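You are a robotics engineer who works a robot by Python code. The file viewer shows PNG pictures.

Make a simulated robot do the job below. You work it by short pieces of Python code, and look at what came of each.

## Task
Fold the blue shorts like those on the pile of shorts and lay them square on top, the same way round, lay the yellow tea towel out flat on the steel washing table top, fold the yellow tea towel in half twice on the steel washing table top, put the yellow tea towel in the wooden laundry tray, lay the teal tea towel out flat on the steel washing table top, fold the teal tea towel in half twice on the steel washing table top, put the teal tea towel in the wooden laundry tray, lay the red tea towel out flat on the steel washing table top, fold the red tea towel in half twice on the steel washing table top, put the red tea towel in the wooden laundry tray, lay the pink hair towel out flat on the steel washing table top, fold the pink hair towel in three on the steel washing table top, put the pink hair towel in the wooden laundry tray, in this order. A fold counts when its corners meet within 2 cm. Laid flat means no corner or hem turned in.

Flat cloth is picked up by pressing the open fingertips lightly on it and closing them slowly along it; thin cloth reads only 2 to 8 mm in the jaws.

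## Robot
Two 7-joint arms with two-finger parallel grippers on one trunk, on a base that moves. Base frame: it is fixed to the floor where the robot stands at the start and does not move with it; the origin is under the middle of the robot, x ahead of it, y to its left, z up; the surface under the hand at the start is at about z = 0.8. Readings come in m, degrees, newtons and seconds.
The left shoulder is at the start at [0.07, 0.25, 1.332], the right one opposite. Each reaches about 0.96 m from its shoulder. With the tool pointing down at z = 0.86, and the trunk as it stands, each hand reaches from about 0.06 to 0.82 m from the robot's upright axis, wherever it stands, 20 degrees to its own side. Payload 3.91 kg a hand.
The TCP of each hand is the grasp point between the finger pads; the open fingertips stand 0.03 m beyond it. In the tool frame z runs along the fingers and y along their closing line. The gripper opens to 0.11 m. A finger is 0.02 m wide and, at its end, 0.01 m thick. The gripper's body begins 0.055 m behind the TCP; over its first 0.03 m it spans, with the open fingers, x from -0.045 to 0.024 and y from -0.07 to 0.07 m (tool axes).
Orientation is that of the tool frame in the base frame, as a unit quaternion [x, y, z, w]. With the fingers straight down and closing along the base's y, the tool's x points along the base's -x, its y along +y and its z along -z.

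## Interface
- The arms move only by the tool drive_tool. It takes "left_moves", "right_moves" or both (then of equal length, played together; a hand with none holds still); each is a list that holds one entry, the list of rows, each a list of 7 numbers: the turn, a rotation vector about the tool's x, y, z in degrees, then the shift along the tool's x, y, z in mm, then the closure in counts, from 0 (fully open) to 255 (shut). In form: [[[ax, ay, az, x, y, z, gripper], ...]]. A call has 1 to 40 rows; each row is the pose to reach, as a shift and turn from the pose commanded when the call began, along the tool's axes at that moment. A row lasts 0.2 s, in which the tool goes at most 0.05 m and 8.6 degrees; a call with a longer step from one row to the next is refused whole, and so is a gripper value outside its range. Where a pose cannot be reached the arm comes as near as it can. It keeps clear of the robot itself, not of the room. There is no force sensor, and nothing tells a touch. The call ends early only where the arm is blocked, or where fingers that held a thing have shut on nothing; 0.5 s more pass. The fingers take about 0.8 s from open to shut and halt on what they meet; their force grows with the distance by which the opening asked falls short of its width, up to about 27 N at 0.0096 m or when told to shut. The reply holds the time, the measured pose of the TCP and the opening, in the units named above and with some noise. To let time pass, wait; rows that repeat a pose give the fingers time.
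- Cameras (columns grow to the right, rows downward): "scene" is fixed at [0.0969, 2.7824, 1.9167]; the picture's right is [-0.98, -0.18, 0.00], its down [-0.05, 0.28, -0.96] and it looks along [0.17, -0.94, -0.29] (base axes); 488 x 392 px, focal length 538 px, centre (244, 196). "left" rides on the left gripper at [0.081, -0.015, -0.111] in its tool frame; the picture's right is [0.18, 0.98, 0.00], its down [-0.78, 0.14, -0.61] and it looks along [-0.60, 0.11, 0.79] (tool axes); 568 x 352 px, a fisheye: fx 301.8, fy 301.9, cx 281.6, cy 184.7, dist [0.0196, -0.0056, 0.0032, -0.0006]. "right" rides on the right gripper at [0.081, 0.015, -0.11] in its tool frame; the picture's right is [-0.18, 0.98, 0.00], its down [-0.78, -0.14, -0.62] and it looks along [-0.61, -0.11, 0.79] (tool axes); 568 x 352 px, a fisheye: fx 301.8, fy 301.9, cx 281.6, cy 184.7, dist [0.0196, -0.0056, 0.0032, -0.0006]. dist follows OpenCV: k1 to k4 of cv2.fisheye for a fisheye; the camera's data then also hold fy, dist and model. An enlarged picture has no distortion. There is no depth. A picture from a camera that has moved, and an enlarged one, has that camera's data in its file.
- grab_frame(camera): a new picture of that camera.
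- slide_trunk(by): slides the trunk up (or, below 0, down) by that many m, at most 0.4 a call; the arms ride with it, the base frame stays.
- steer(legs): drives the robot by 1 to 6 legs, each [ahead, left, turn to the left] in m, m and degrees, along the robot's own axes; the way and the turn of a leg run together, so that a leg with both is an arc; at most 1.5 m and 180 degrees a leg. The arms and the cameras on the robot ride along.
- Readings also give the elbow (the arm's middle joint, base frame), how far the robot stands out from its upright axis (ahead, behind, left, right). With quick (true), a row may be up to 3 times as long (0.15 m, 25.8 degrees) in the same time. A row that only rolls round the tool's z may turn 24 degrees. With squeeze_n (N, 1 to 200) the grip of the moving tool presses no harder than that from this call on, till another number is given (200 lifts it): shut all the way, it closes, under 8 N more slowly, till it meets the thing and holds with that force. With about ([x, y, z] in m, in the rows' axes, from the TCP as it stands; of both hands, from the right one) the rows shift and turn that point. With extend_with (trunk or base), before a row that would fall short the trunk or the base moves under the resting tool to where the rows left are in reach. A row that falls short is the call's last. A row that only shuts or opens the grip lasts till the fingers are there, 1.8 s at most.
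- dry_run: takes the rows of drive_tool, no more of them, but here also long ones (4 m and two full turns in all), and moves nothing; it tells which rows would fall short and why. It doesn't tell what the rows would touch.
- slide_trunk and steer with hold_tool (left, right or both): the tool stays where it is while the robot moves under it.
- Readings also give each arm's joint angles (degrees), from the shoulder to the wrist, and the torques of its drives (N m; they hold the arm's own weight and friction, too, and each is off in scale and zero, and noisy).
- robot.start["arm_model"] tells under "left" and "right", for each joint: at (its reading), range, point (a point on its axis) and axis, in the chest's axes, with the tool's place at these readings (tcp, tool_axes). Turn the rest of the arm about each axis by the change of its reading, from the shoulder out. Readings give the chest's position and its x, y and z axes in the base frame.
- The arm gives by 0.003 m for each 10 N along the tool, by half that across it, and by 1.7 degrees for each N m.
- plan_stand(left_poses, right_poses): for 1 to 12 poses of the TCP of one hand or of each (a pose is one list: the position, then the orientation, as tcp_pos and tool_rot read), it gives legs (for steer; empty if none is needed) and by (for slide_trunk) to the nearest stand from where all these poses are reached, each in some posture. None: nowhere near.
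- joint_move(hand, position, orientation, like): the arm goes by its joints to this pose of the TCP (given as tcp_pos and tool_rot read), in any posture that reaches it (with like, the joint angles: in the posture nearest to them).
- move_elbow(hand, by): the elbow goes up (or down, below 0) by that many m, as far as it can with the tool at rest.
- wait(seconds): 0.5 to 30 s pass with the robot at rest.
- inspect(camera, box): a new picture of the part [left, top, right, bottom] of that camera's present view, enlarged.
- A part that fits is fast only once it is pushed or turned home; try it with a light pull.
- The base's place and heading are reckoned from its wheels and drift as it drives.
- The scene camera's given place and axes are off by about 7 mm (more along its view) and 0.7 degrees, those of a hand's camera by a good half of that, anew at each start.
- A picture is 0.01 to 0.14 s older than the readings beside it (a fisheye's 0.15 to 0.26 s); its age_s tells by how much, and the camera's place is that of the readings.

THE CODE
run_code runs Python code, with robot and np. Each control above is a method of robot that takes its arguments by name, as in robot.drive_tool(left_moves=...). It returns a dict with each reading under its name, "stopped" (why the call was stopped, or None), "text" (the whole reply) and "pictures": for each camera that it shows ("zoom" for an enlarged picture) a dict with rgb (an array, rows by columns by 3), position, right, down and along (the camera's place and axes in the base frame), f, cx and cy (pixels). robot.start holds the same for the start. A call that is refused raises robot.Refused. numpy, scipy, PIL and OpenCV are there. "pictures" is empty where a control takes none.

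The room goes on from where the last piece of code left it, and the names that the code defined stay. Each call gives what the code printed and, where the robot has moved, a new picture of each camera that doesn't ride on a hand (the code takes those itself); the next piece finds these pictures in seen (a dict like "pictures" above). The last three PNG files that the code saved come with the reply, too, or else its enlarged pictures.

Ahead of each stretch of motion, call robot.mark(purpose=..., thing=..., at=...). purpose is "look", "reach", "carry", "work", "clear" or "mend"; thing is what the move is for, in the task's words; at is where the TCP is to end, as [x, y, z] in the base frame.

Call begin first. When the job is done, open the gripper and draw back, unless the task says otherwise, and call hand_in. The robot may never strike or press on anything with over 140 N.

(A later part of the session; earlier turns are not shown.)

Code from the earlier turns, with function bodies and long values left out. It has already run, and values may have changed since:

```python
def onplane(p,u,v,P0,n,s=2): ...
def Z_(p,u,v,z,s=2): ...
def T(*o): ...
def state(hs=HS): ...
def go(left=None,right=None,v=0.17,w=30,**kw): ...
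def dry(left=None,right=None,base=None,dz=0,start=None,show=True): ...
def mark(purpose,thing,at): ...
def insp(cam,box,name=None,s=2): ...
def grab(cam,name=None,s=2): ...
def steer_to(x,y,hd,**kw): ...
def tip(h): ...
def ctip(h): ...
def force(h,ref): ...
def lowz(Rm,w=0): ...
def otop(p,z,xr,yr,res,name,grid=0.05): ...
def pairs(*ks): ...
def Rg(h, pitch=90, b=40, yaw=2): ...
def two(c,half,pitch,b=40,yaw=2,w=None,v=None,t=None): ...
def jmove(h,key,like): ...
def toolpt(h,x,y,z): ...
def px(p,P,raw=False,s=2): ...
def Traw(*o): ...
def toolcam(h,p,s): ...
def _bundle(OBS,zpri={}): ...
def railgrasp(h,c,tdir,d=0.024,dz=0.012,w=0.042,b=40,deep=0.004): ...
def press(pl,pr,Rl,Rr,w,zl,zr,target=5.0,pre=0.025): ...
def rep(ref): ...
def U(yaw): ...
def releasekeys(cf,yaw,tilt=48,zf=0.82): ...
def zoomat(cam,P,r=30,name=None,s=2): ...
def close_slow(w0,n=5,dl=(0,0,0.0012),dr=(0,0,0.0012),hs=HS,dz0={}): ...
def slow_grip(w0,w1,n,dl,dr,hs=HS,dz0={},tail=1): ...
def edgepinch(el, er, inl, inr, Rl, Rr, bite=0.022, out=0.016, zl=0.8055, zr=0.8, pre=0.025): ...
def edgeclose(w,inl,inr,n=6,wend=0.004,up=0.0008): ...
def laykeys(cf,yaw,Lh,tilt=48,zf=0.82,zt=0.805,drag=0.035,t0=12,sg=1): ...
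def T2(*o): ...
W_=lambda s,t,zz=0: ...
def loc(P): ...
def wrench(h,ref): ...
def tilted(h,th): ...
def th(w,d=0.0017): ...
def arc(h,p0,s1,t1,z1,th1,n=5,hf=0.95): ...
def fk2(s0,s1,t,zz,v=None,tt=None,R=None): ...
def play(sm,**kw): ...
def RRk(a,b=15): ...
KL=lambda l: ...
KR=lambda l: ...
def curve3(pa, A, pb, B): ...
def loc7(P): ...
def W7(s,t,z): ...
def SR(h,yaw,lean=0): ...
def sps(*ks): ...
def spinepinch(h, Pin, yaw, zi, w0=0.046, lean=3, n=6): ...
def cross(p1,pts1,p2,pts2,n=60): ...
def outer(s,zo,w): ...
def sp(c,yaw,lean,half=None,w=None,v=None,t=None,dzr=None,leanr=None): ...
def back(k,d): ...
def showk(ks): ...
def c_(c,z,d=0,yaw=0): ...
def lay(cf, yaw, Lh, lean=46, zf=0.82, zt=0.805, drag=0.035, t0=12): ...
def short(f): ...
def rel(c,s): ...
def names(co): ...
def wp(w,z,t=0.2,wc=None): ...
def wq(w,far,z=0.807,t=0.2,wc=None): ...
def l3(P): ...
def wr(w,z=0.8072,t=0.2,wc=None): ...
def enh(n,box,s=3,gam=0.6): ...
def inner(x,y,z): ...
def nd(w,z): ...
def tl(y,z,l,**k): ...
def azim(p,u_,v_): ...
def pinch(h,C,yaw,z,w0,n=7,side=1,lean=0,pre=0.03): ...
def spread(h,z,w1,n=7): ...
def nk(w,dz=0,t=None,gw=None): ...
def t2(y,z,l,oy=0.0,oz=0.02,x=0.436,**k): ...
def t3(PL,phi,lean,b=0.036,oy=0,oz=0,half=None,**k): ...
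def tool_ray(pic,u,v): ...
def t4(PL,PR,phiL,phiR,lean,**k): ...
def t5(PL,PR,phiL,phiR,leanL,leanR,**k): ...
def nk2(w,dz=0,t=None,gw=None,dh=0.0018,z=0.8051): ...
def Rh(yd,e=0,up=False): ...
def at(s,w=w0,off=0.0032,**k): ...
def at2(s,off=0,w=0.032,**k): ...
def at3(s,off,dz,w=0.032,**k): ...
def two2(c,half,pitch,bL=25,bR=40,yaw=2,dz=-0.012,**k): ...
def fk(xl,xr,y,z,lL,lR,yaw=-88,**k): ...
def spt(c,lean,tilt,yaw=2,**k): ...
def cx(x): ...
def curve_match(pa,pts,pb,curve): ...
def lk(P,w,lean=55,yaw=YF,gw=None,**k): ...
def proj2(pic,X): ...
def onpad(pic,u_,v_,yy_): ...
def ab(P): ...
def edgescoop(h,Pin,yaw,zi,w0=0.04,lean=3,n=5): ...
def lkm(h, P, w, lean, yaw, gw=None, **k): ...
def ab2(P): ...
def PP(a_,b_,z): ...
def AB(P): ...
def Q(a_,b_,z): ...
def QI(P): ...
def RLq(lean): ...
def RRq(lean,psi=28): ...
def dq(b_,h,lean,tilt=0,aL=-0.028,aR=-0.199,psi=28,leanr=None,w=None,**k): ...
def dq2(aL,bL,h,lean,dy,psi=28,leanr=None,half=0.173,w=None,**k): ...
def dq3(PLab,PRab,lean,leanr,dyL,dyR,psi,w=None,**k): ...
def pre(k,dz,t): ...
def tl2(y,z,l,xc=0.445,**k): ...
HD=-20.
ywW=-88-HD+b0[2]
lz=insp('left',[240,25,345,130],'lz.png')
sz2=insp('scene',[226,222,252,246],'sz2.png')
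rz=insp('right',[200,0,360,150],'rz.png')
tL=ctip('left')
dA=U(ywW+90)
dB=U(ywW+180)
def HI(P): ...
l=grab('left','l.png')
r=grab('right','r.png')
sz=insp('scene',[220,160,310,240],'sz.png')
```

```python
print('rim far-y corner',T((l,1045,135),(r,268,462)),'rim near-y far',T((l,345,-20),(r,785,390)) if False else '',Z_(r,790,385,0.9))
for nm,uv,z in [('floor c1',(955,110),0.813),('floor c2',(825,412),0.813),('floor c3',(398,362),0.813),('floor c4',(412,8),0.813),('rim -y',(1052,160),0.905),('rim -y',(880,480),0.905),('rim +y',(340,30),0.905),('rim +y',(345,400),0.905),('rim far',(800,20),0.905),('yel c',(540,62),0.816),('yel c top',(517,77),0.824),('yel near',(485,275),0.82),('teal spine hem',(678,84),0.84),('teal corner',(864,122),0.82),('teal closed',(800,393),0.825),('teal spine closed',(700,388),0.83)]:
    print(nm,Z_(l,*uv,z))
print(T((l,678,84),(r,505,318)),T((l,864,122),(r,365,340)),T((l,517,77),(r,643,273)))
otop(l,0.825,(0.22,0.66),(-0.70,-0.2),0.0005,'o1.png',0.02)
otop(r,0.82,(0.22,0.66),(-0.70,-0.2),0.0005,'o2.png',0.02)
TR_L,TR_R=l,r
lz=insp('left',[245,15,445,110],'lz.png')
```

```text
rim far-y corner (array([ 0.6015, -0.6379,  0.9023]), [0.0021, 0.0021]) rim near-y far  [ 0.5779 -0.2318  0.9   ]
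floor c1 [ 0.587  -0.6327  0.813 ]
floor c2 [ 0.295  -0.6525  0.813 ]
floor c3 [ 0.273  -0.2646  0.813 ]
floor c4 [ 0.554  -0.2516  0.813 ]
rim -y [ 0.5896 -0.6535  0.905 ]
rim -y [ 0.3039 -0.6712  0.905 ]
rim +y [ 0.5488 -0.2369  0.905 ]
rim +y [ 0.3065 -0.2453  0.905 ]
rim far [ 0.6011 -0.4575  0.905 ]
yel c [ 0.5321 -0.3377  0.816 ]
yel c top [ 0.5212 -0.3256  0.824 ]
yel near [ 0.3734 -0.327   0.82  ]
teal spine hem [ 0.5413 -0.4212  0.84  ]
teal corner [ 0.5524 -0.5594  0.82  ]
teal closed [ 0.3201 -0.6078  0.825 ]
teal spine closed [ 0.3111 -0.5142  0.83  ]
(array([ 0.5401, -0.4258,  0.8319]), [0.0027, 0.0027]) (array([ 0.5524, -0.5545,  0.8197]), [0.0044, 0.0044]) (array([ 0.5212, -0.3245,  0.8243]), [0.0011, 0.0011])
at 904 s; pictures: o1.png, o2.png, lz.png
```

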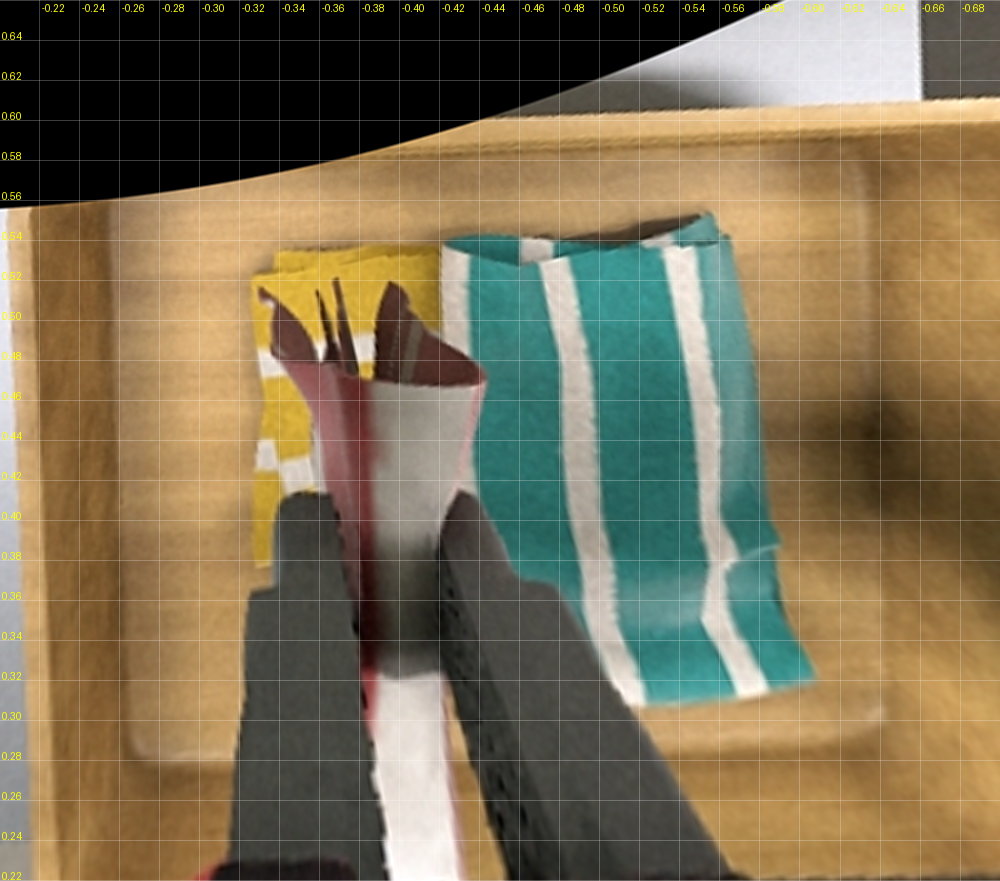

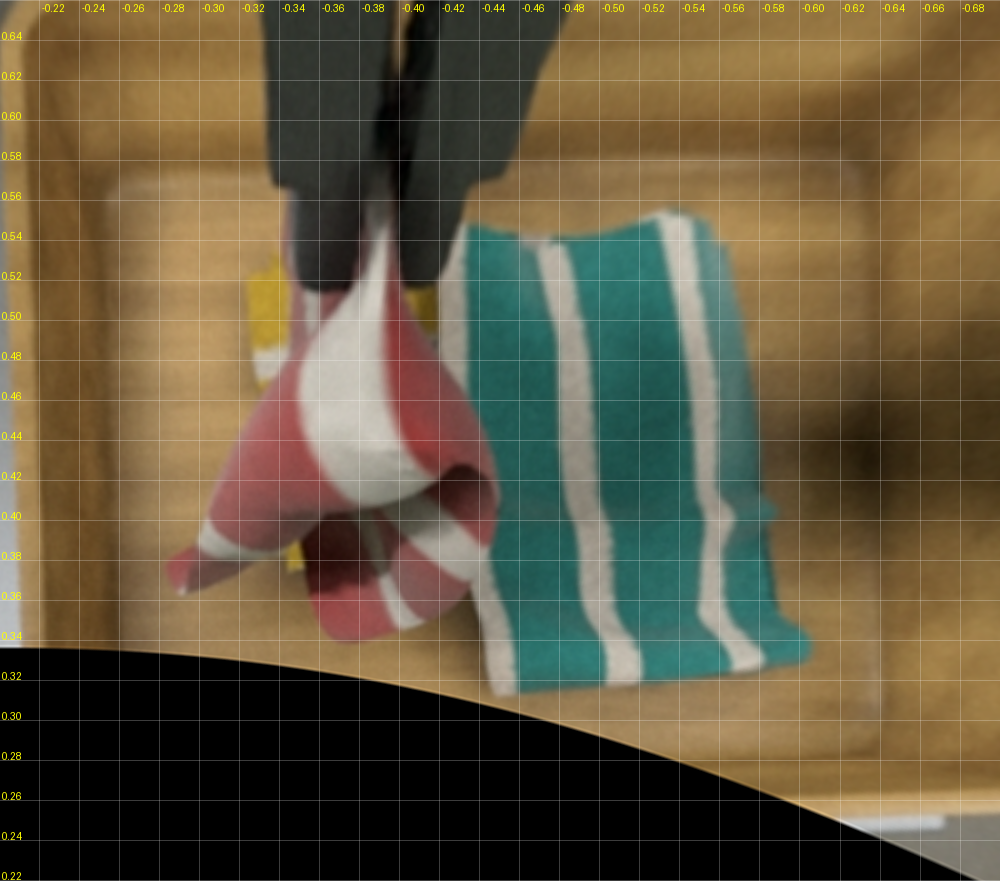

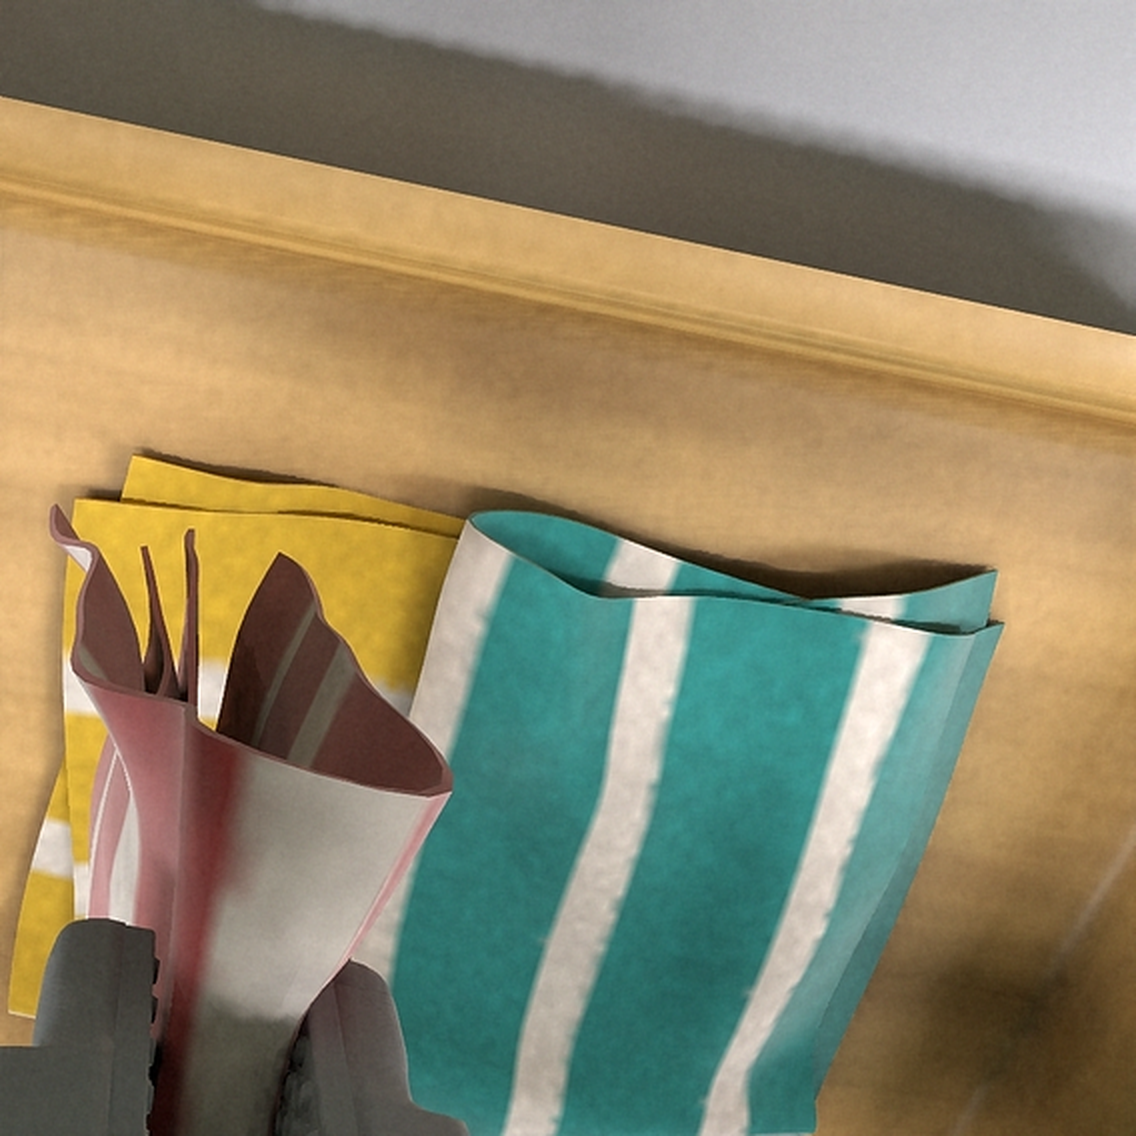

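```python
def tl2(y,z,l,xc=0.440,**k): return sp([xc-(y+0.42)*0.045,y,z],-87.5,l,**k)
ks=[tl2(-0.366,0.985,0,t=0.8),tl2(-0.373,0.961,-1,t=0.4),tl2(-0.398,0.930,-10,t=0.6),tl2(-0.433,0.902,-22,t=0.6)]
La,Ra=sps(*ks)
d_=dry(list(La),list(Ra),show=True)
if 'every row' in d_['text']:
    mark('carry','red tea towel',[0.508,-0.483,0.858])
    r_=go(list(La),list(Ra))
    state()
    l=grab('left','l.png'); r=grab('right','r.png')
    lz=insp('left',[160,30,320,190],'lz.png')
```

```text
12 rows: every row is in reach
left p [ 0.5065 -0.4427  0.9296] dev mm [-0.1 -1.3 -0.2] rot 0.4 w 0.014 q [  84.   10. -107.   84.   88.  -93.  -83.] elb [ 0.53 -0.17  1.23]
right p [ 0.3759 -0.4496  0.9235] dev mm [ 0.4 -2.5 -0.3] rot 0.3 w 0.0047 q [ 69.  33. -95. 115.  78. -64.  59.] elb [ 0.21 -0.85  1.15]
t 907.5 chest [-0.0052, -0.2924, 1.2762] base [-0.0104, -0.2882, -20.0]
at 908 s; pictures: scene, l.png, r.png, lz.png
```

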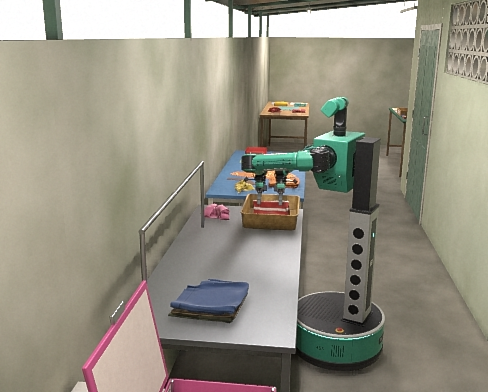

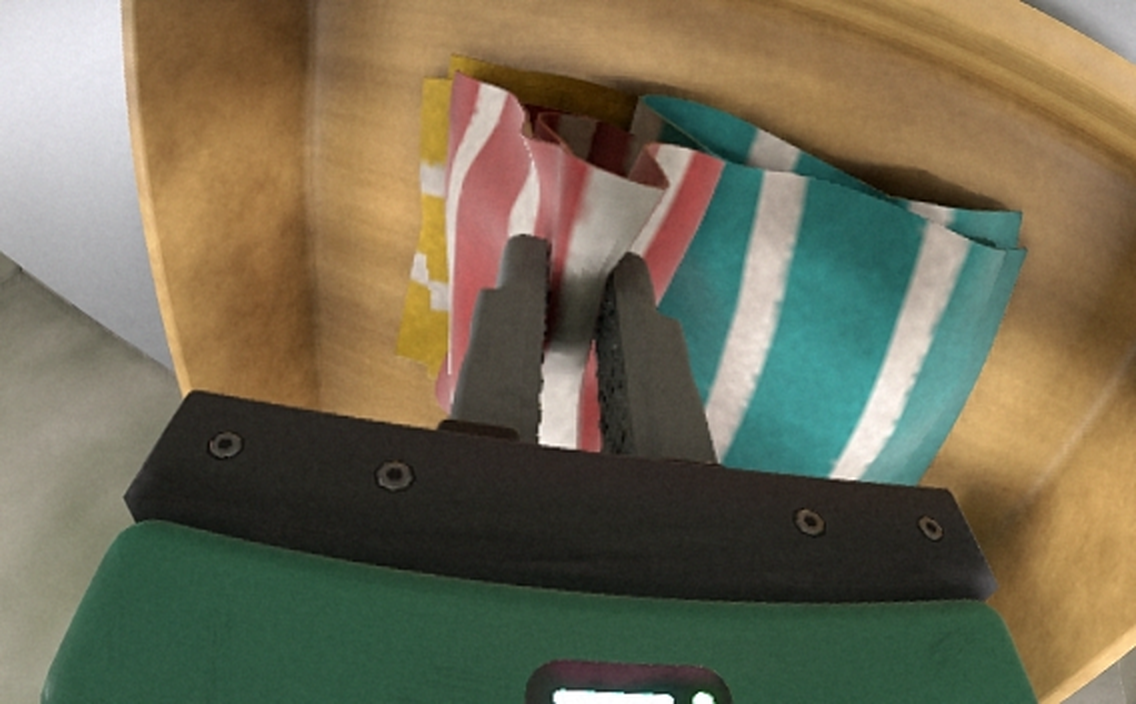

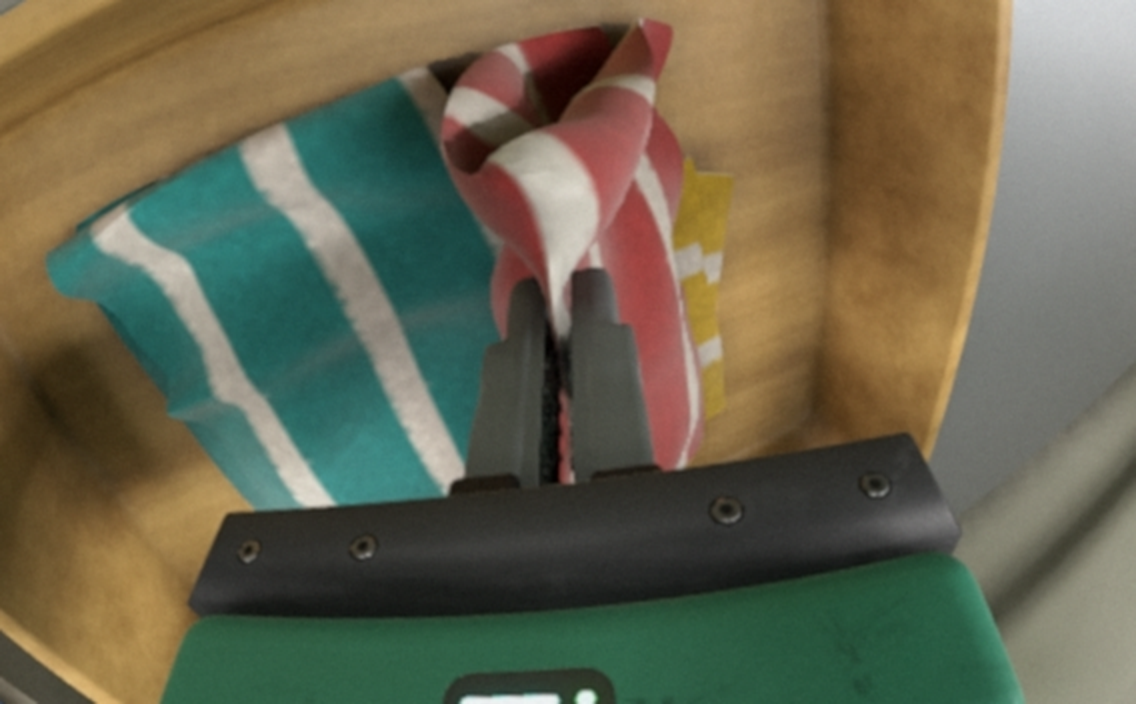

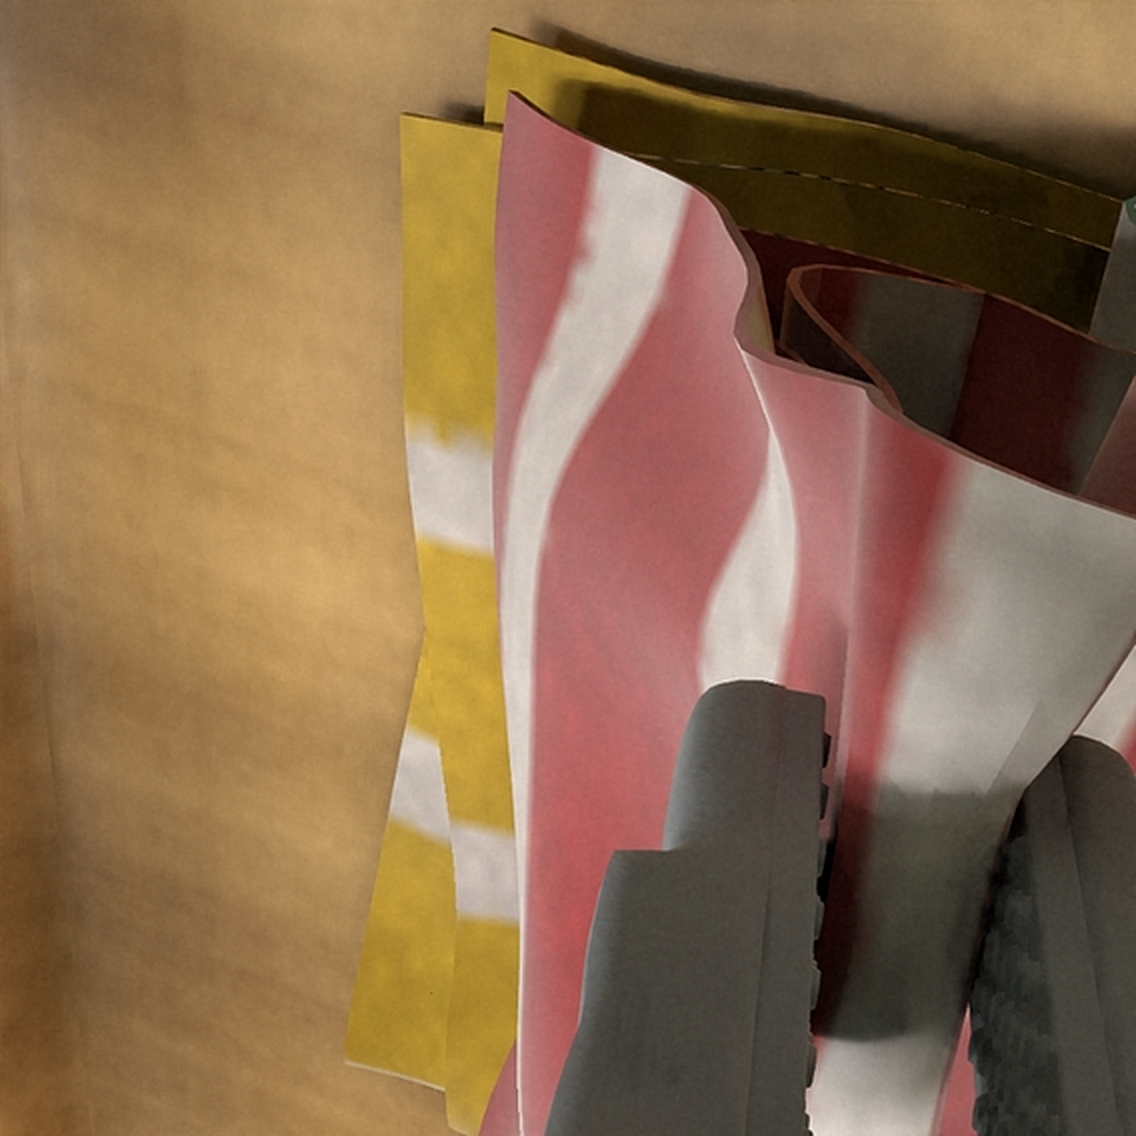

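```python
lz=insp('left',[220,20,380,120],'lz.png')
lz2=insp('left',[250,35,320,90],'lz2.png')
sz=insp('scene',[245,190,295,225],'sz.png')
```

```text
at 908 s; pictures: lz.png, lz2.png, sz.png
```

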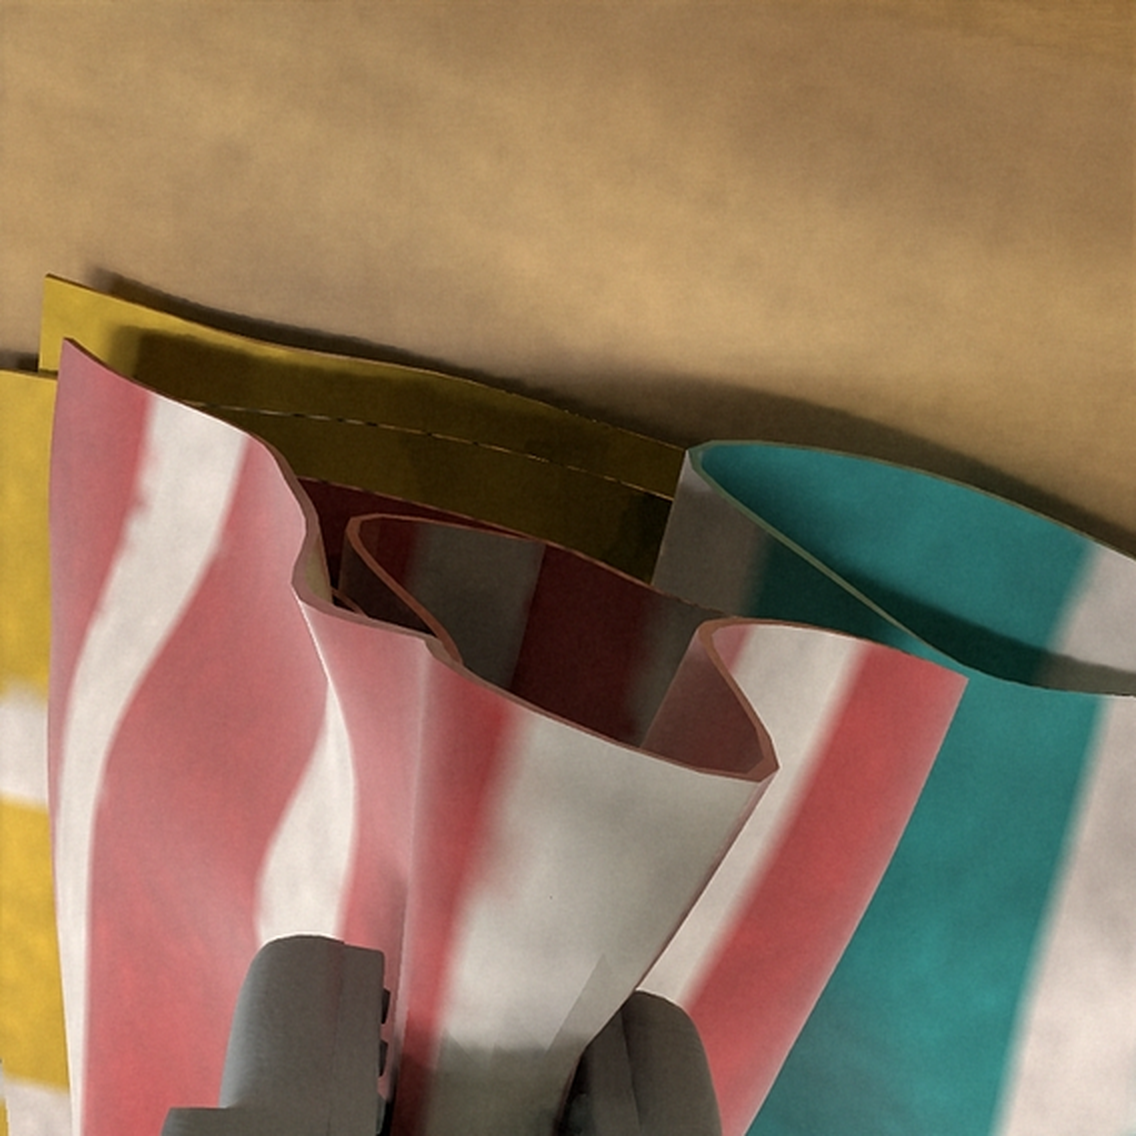

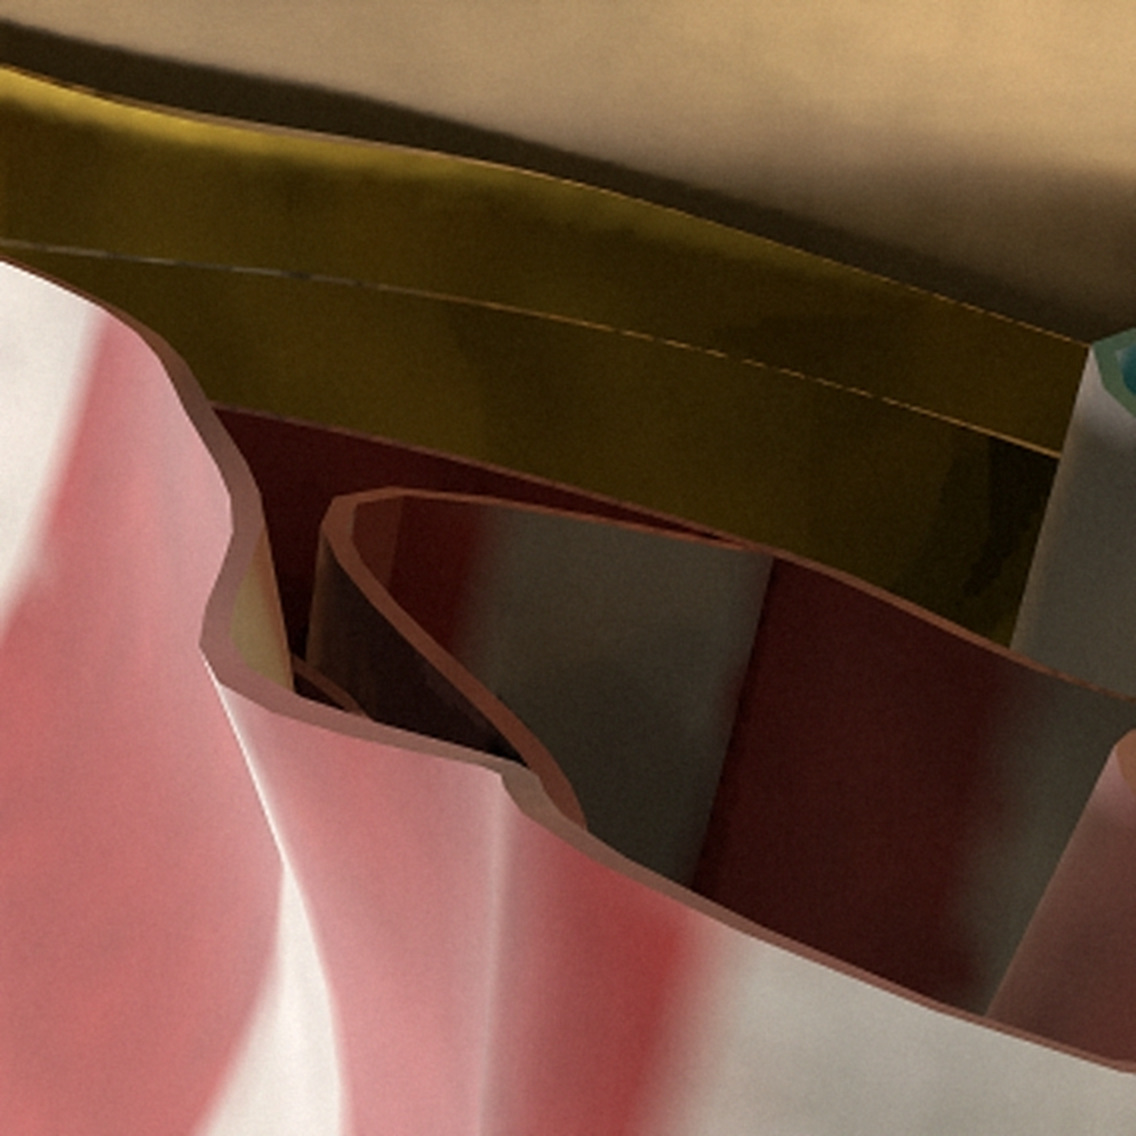

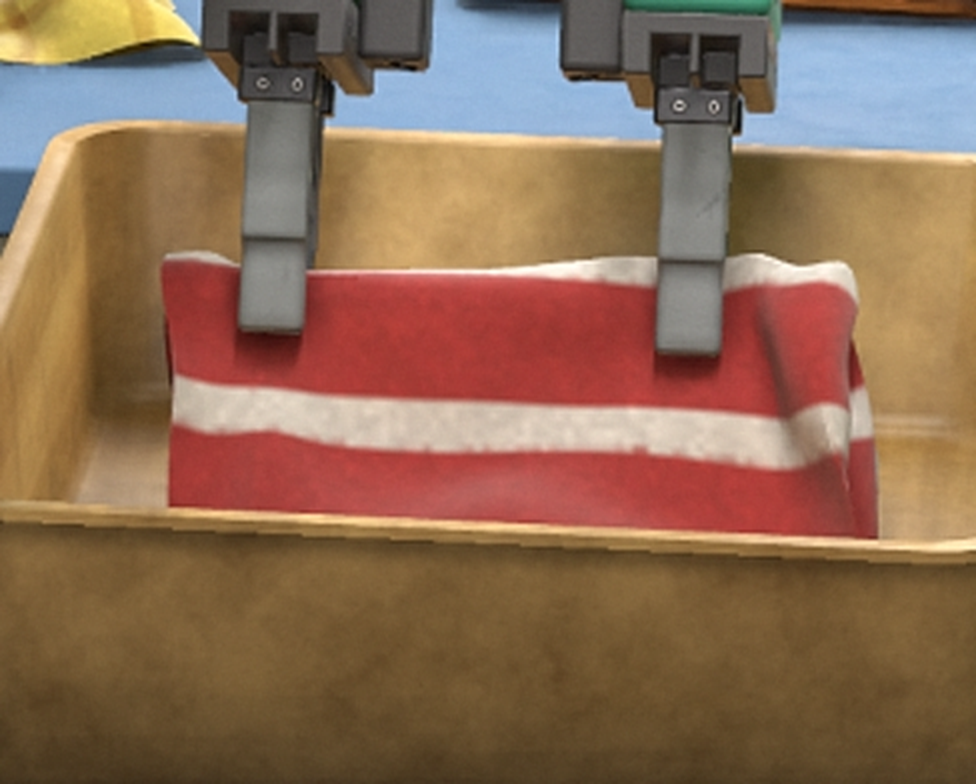

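```python
ks=[tl2(-0.42,0.95,-10,t=0.6),tl2(-0.395,0.998,-3,t=0.6),tl2(-0.328,0.982,-4,t=1.0)]
La,Ra=sps(*ks)
d_=dry(list(La),list(Ra),show=True)
if 'every row' in d_['text']:
    mark('mend','red tea towel',[0.503,-0.328,0.982])
    r_=go(list(La),list(Ra))
    state()
    l=grab('left','l.png'); r=grab('right','r.png')
    sz=insp('scene',[240,180,300,228],'sz.png')
```

```text
11 rows: every row is in reach
left p [ 0.502  -0.328   1.0117] dev mm [ 0.5 -0.8 -0.2] rot 0.3 w 0.014 q [  90.   37. -102.  113.   86.  -84.  -81.] elb [0.53 0.02 1.27]
right p [ 0.3707 -0.3349  1.0056] dev mm [ 0.3 -2.  -0.3] rot 0.4 w 0.0047 q [ 82.   8. -95. 113.  80. -83.  83.] elb [ 0.33 -0.72  1.22]
t 910.8 chest [-0.0047, -0.2907, 1.2745] base [-0.0104, -0.2882, -20.0]
at 913 s; pictures: scene, l.png, r.png, sz.png
```

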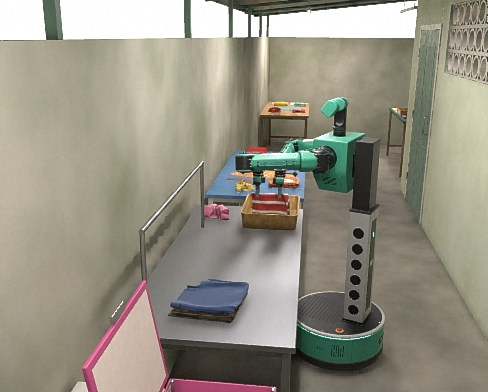

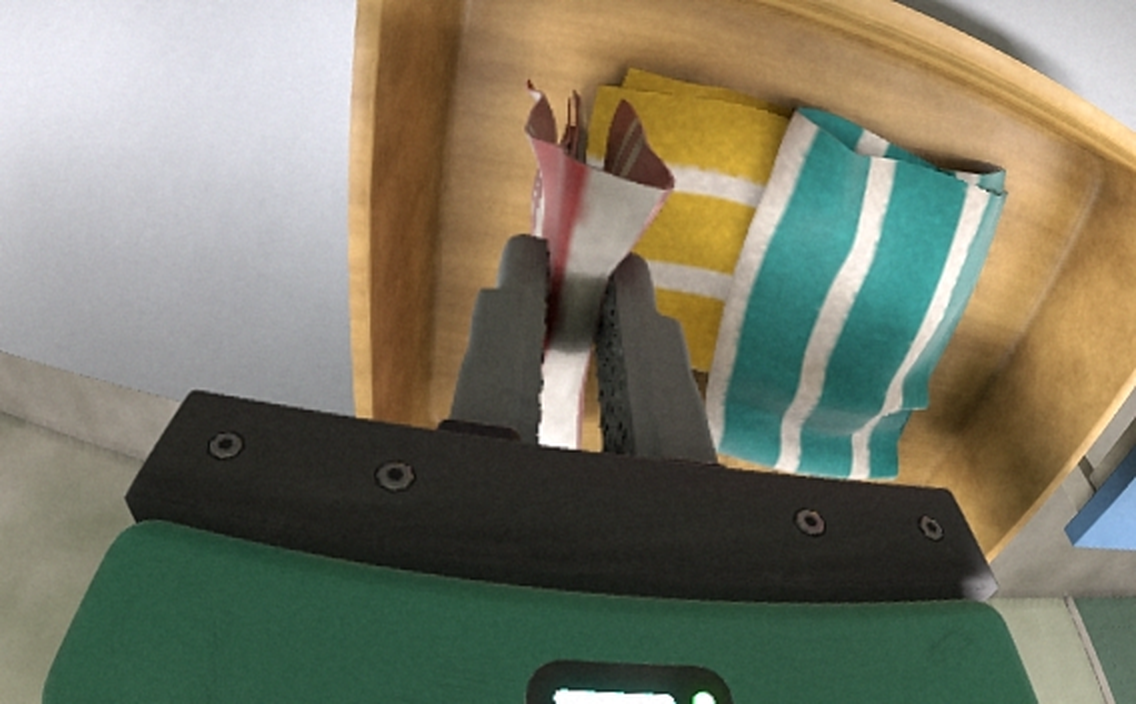

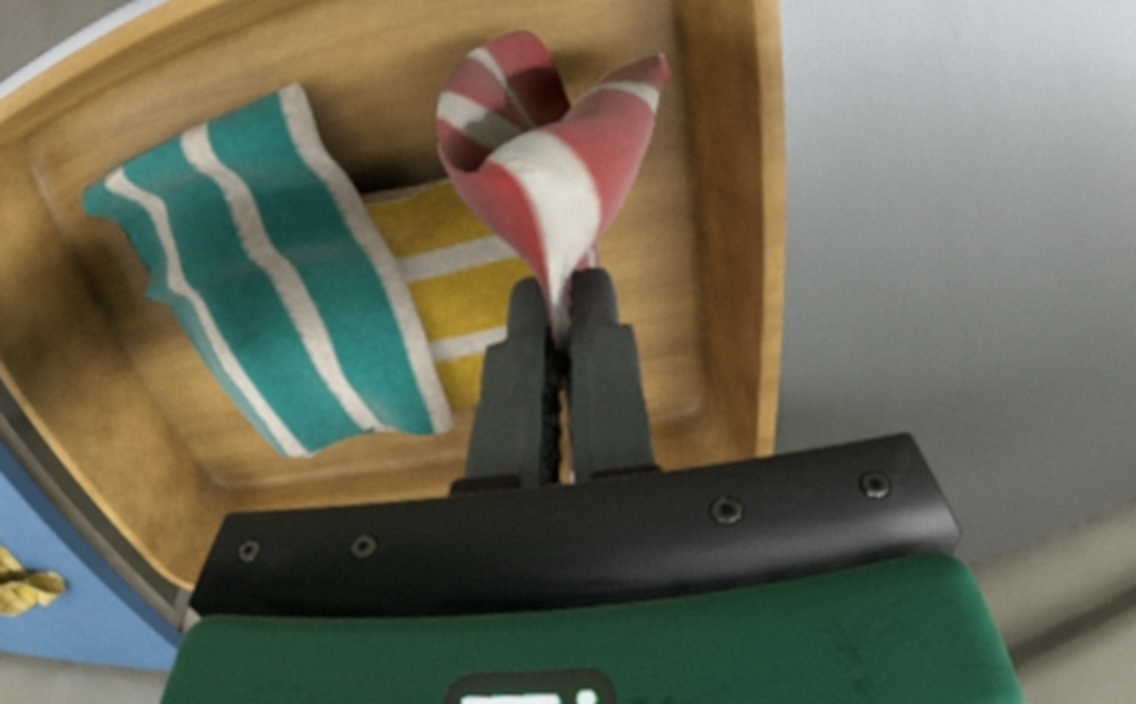

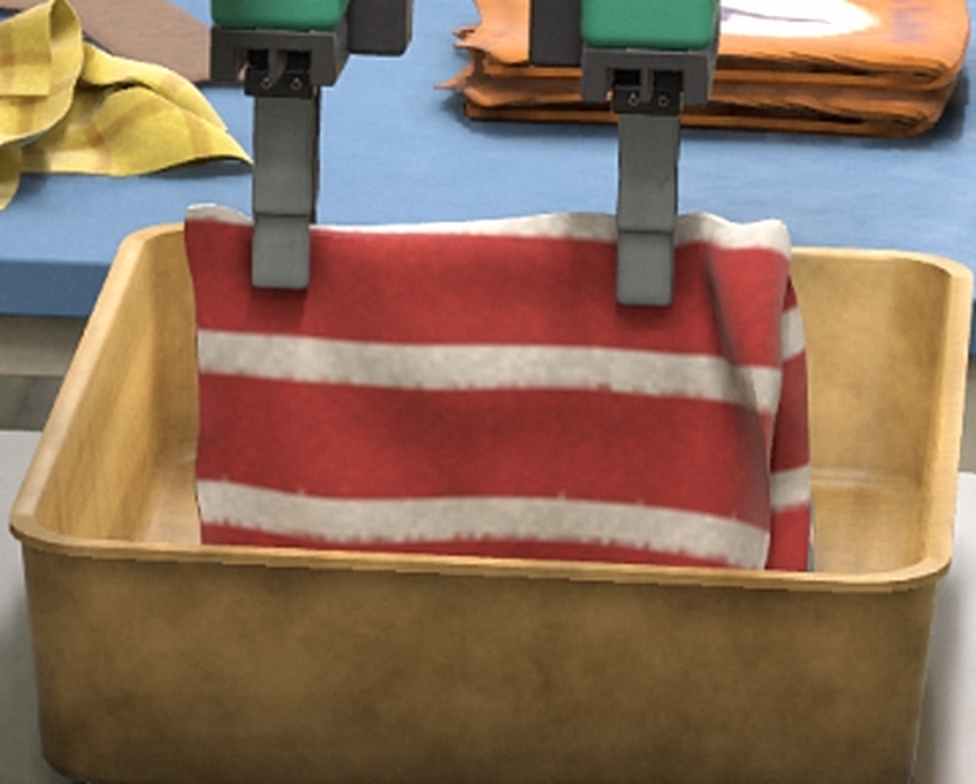

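```python
k1=[tl2(-0.298,0.972,35,t=1.4)]
k2=[tl2(-0.322,0.950,35,t=0.6),tl2(-0.362,0.936,35,t=0.6),tl2(-0.402,0.920,32,t=0.6),tl2(-0.437,0.899,20,t=0.6)]
La,Ra=sps(*(k1+k2))
d_=dry(list(La),list(Ra),show=True)
if 'every row' in d_['text']:
    mark('carry','red tea towel',[0.508,-0.485,0.858])
    r_=go(list(La[:1]),list(Ra[:1]))
    l=grab('left','l.png'); r=grab('right','r.png')
    sz=insp('scene',[240,180,300,228],'sz.png')
```

```text
19 rows: every row is in reach
at 916 s; pictures: scene, l.png, r.png, sz.png
```

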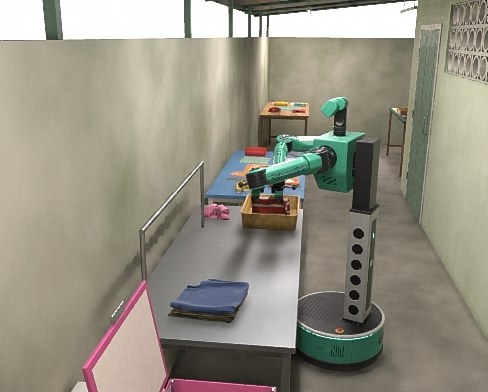

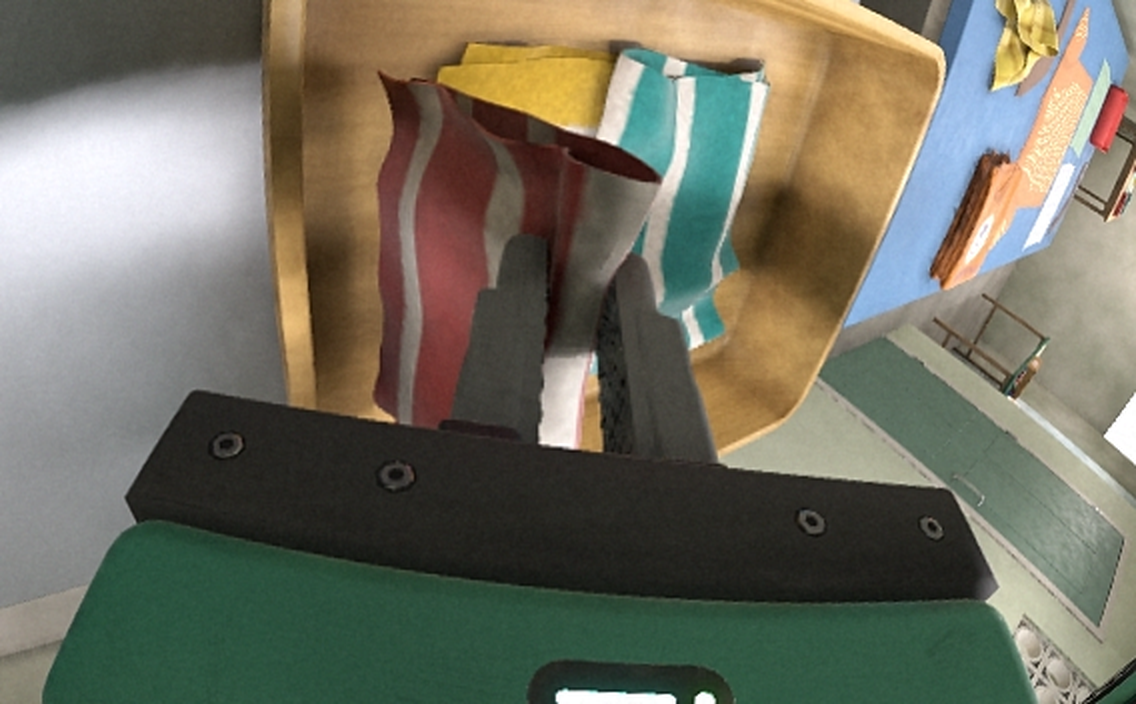

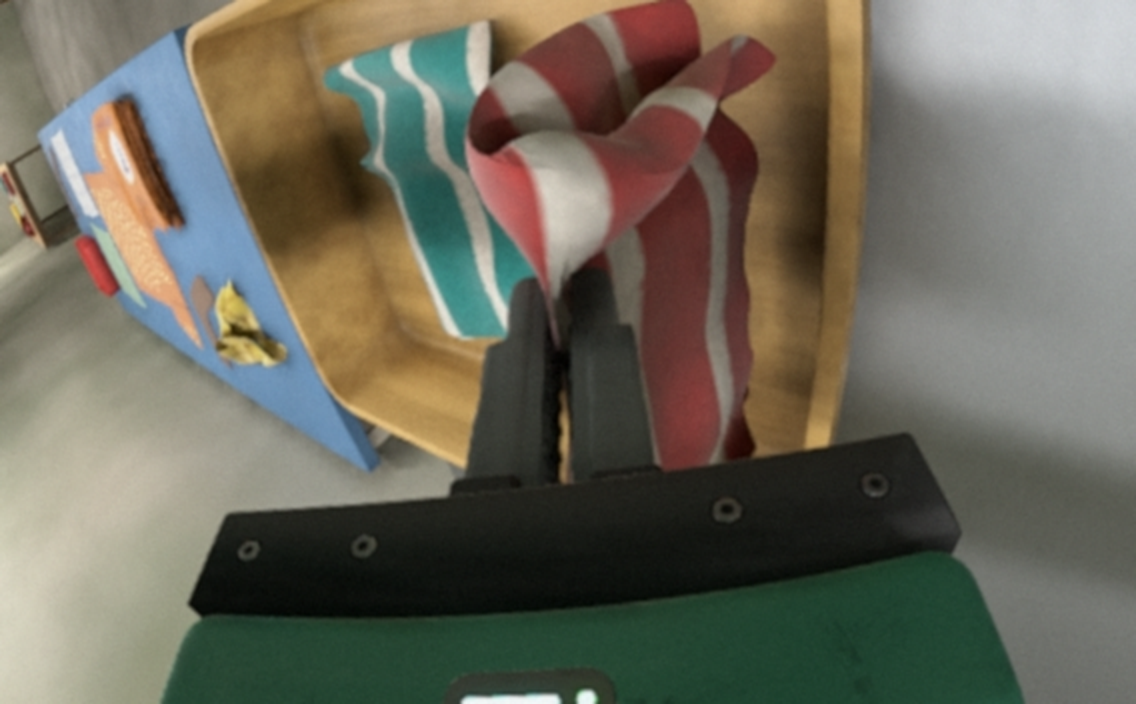

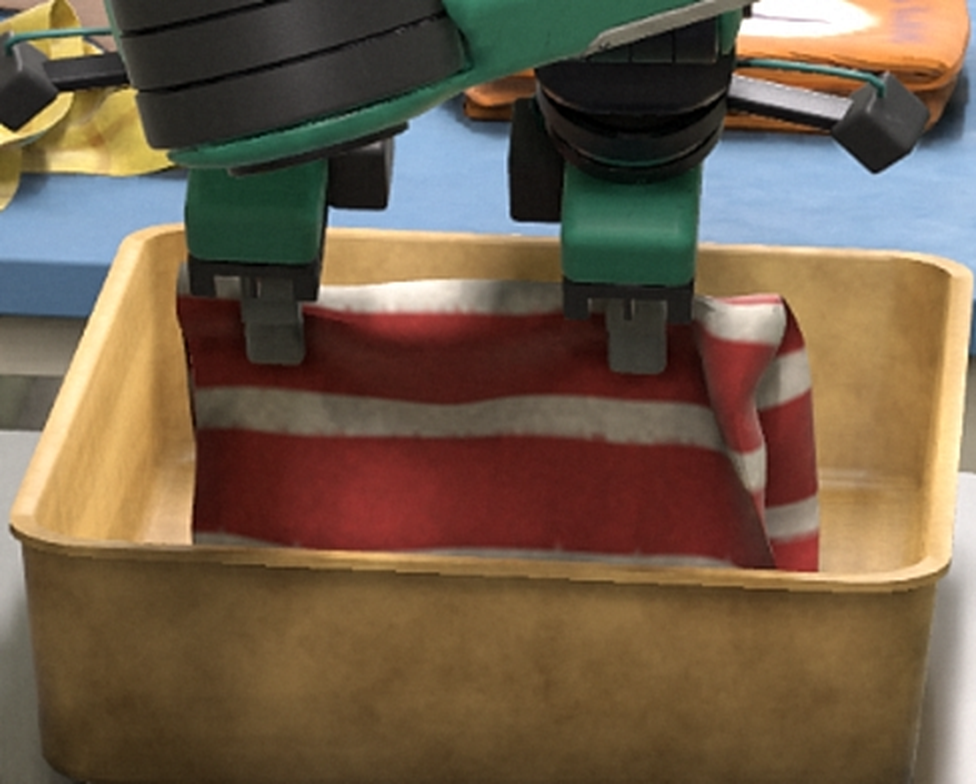

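```python
tL=ctip('left')
lz=insp('left',[175,15,345,110],'lz.png')
for a_ in (0.02,0.026,0.032): print(a_,onplane(l,379,72,tL+a_*U(2.5),U(2.5))-tL)
tR=ctip('right')
for a_ in (-0.05,-0.06): print('A',onplane(r,690,2,tR+a_*U(2.5),U(2.5))-tR)
```

```text
0.02 [ 0.02    0.0004 -0.1494]
0.026 [ 0.0255  0.0109 -0.1204]
0.032 [ 0.0311  0.0215 -0.0913]
A [-0.0463 -0.0866 -0.2827]
A [-0.0584 -0.0385 -0.1757]
at 916 s; pictures: lz.png
```

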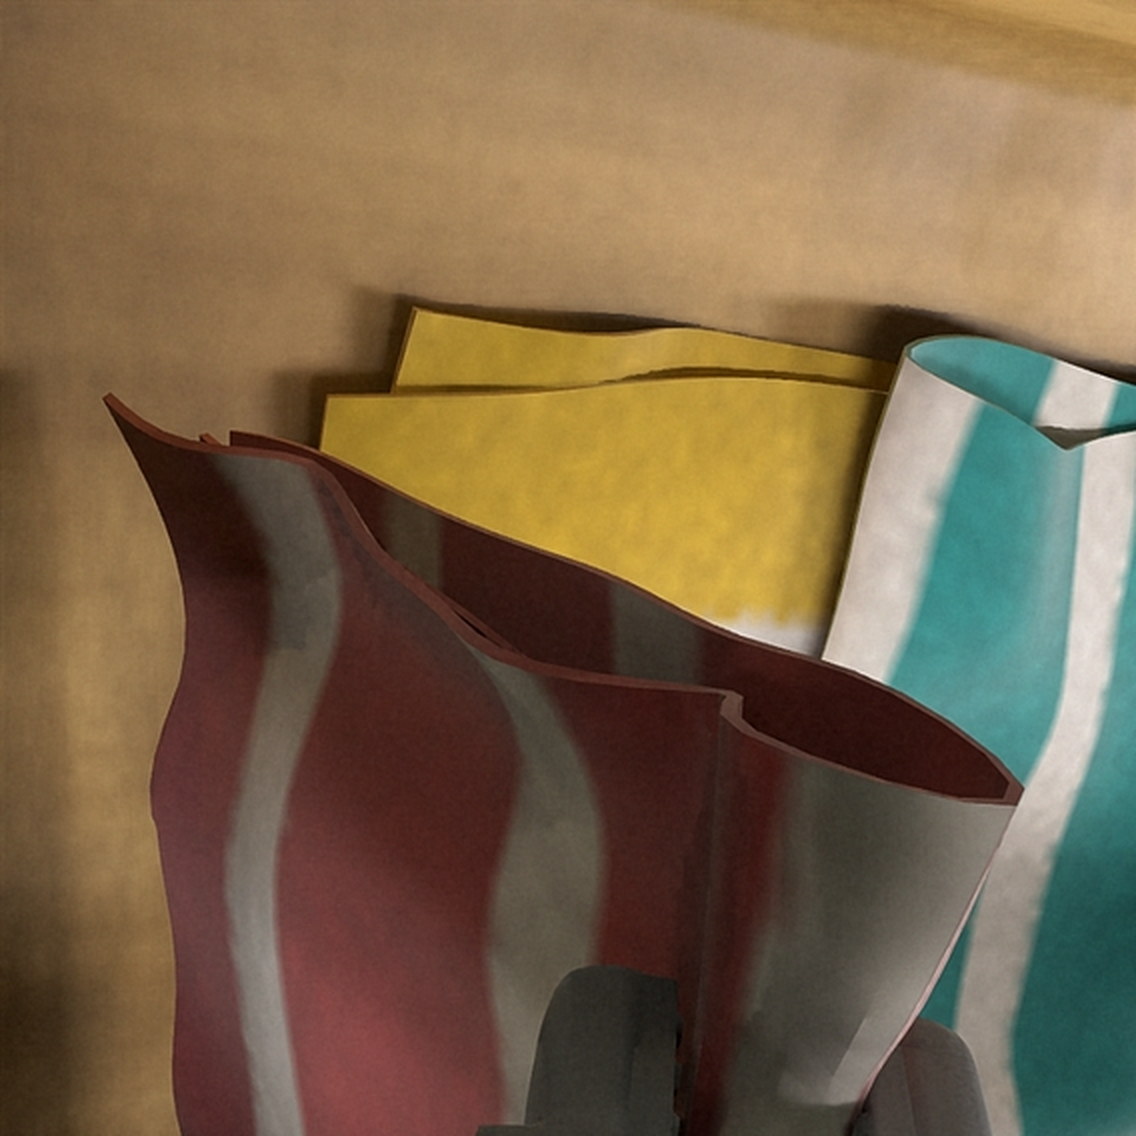

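```python
k2=[tl2(-0.340,0.957,35,t=0.6),tl2(-0.380,0.942,35,t=0.6),tl2(-0.418,0.925,33,t=0.6),tl2(-0.448,0.904,22,t=0.6)]
La,Ra=sps(*k2)
r_=go(list(La),list(Ra))
state()
l=grab('left','l.png'); r=grab('right','r.png')
lz=insp('left',[90,20,290,120],'lz.png')
```

```text
left p [ 0.5063 -0.4348  0.9313] dev mm [ 0.  -0.9 -0.5] rot 0.4 w 0.014 q [ 76.  32. -99. 106.  70. -57. -80.] elb [ 0.53 -0.01  1.19]
right p [ 0.3753 -0.4415  0.9258] dev mm [ 0.1 -1.9 -0. ] rot 0.4 w 0.0047 q [  89.    6. -116.  110.   77.  -88.   85.] elb [ 0.34 -0.71  1.26]
t 919.9 chest [-0.0047, -0.2909, 1.2764] base [-0.0104, -0.2882, -20.0]
at 920 s; pictures: scene, l.png, r.png, lz.png
```

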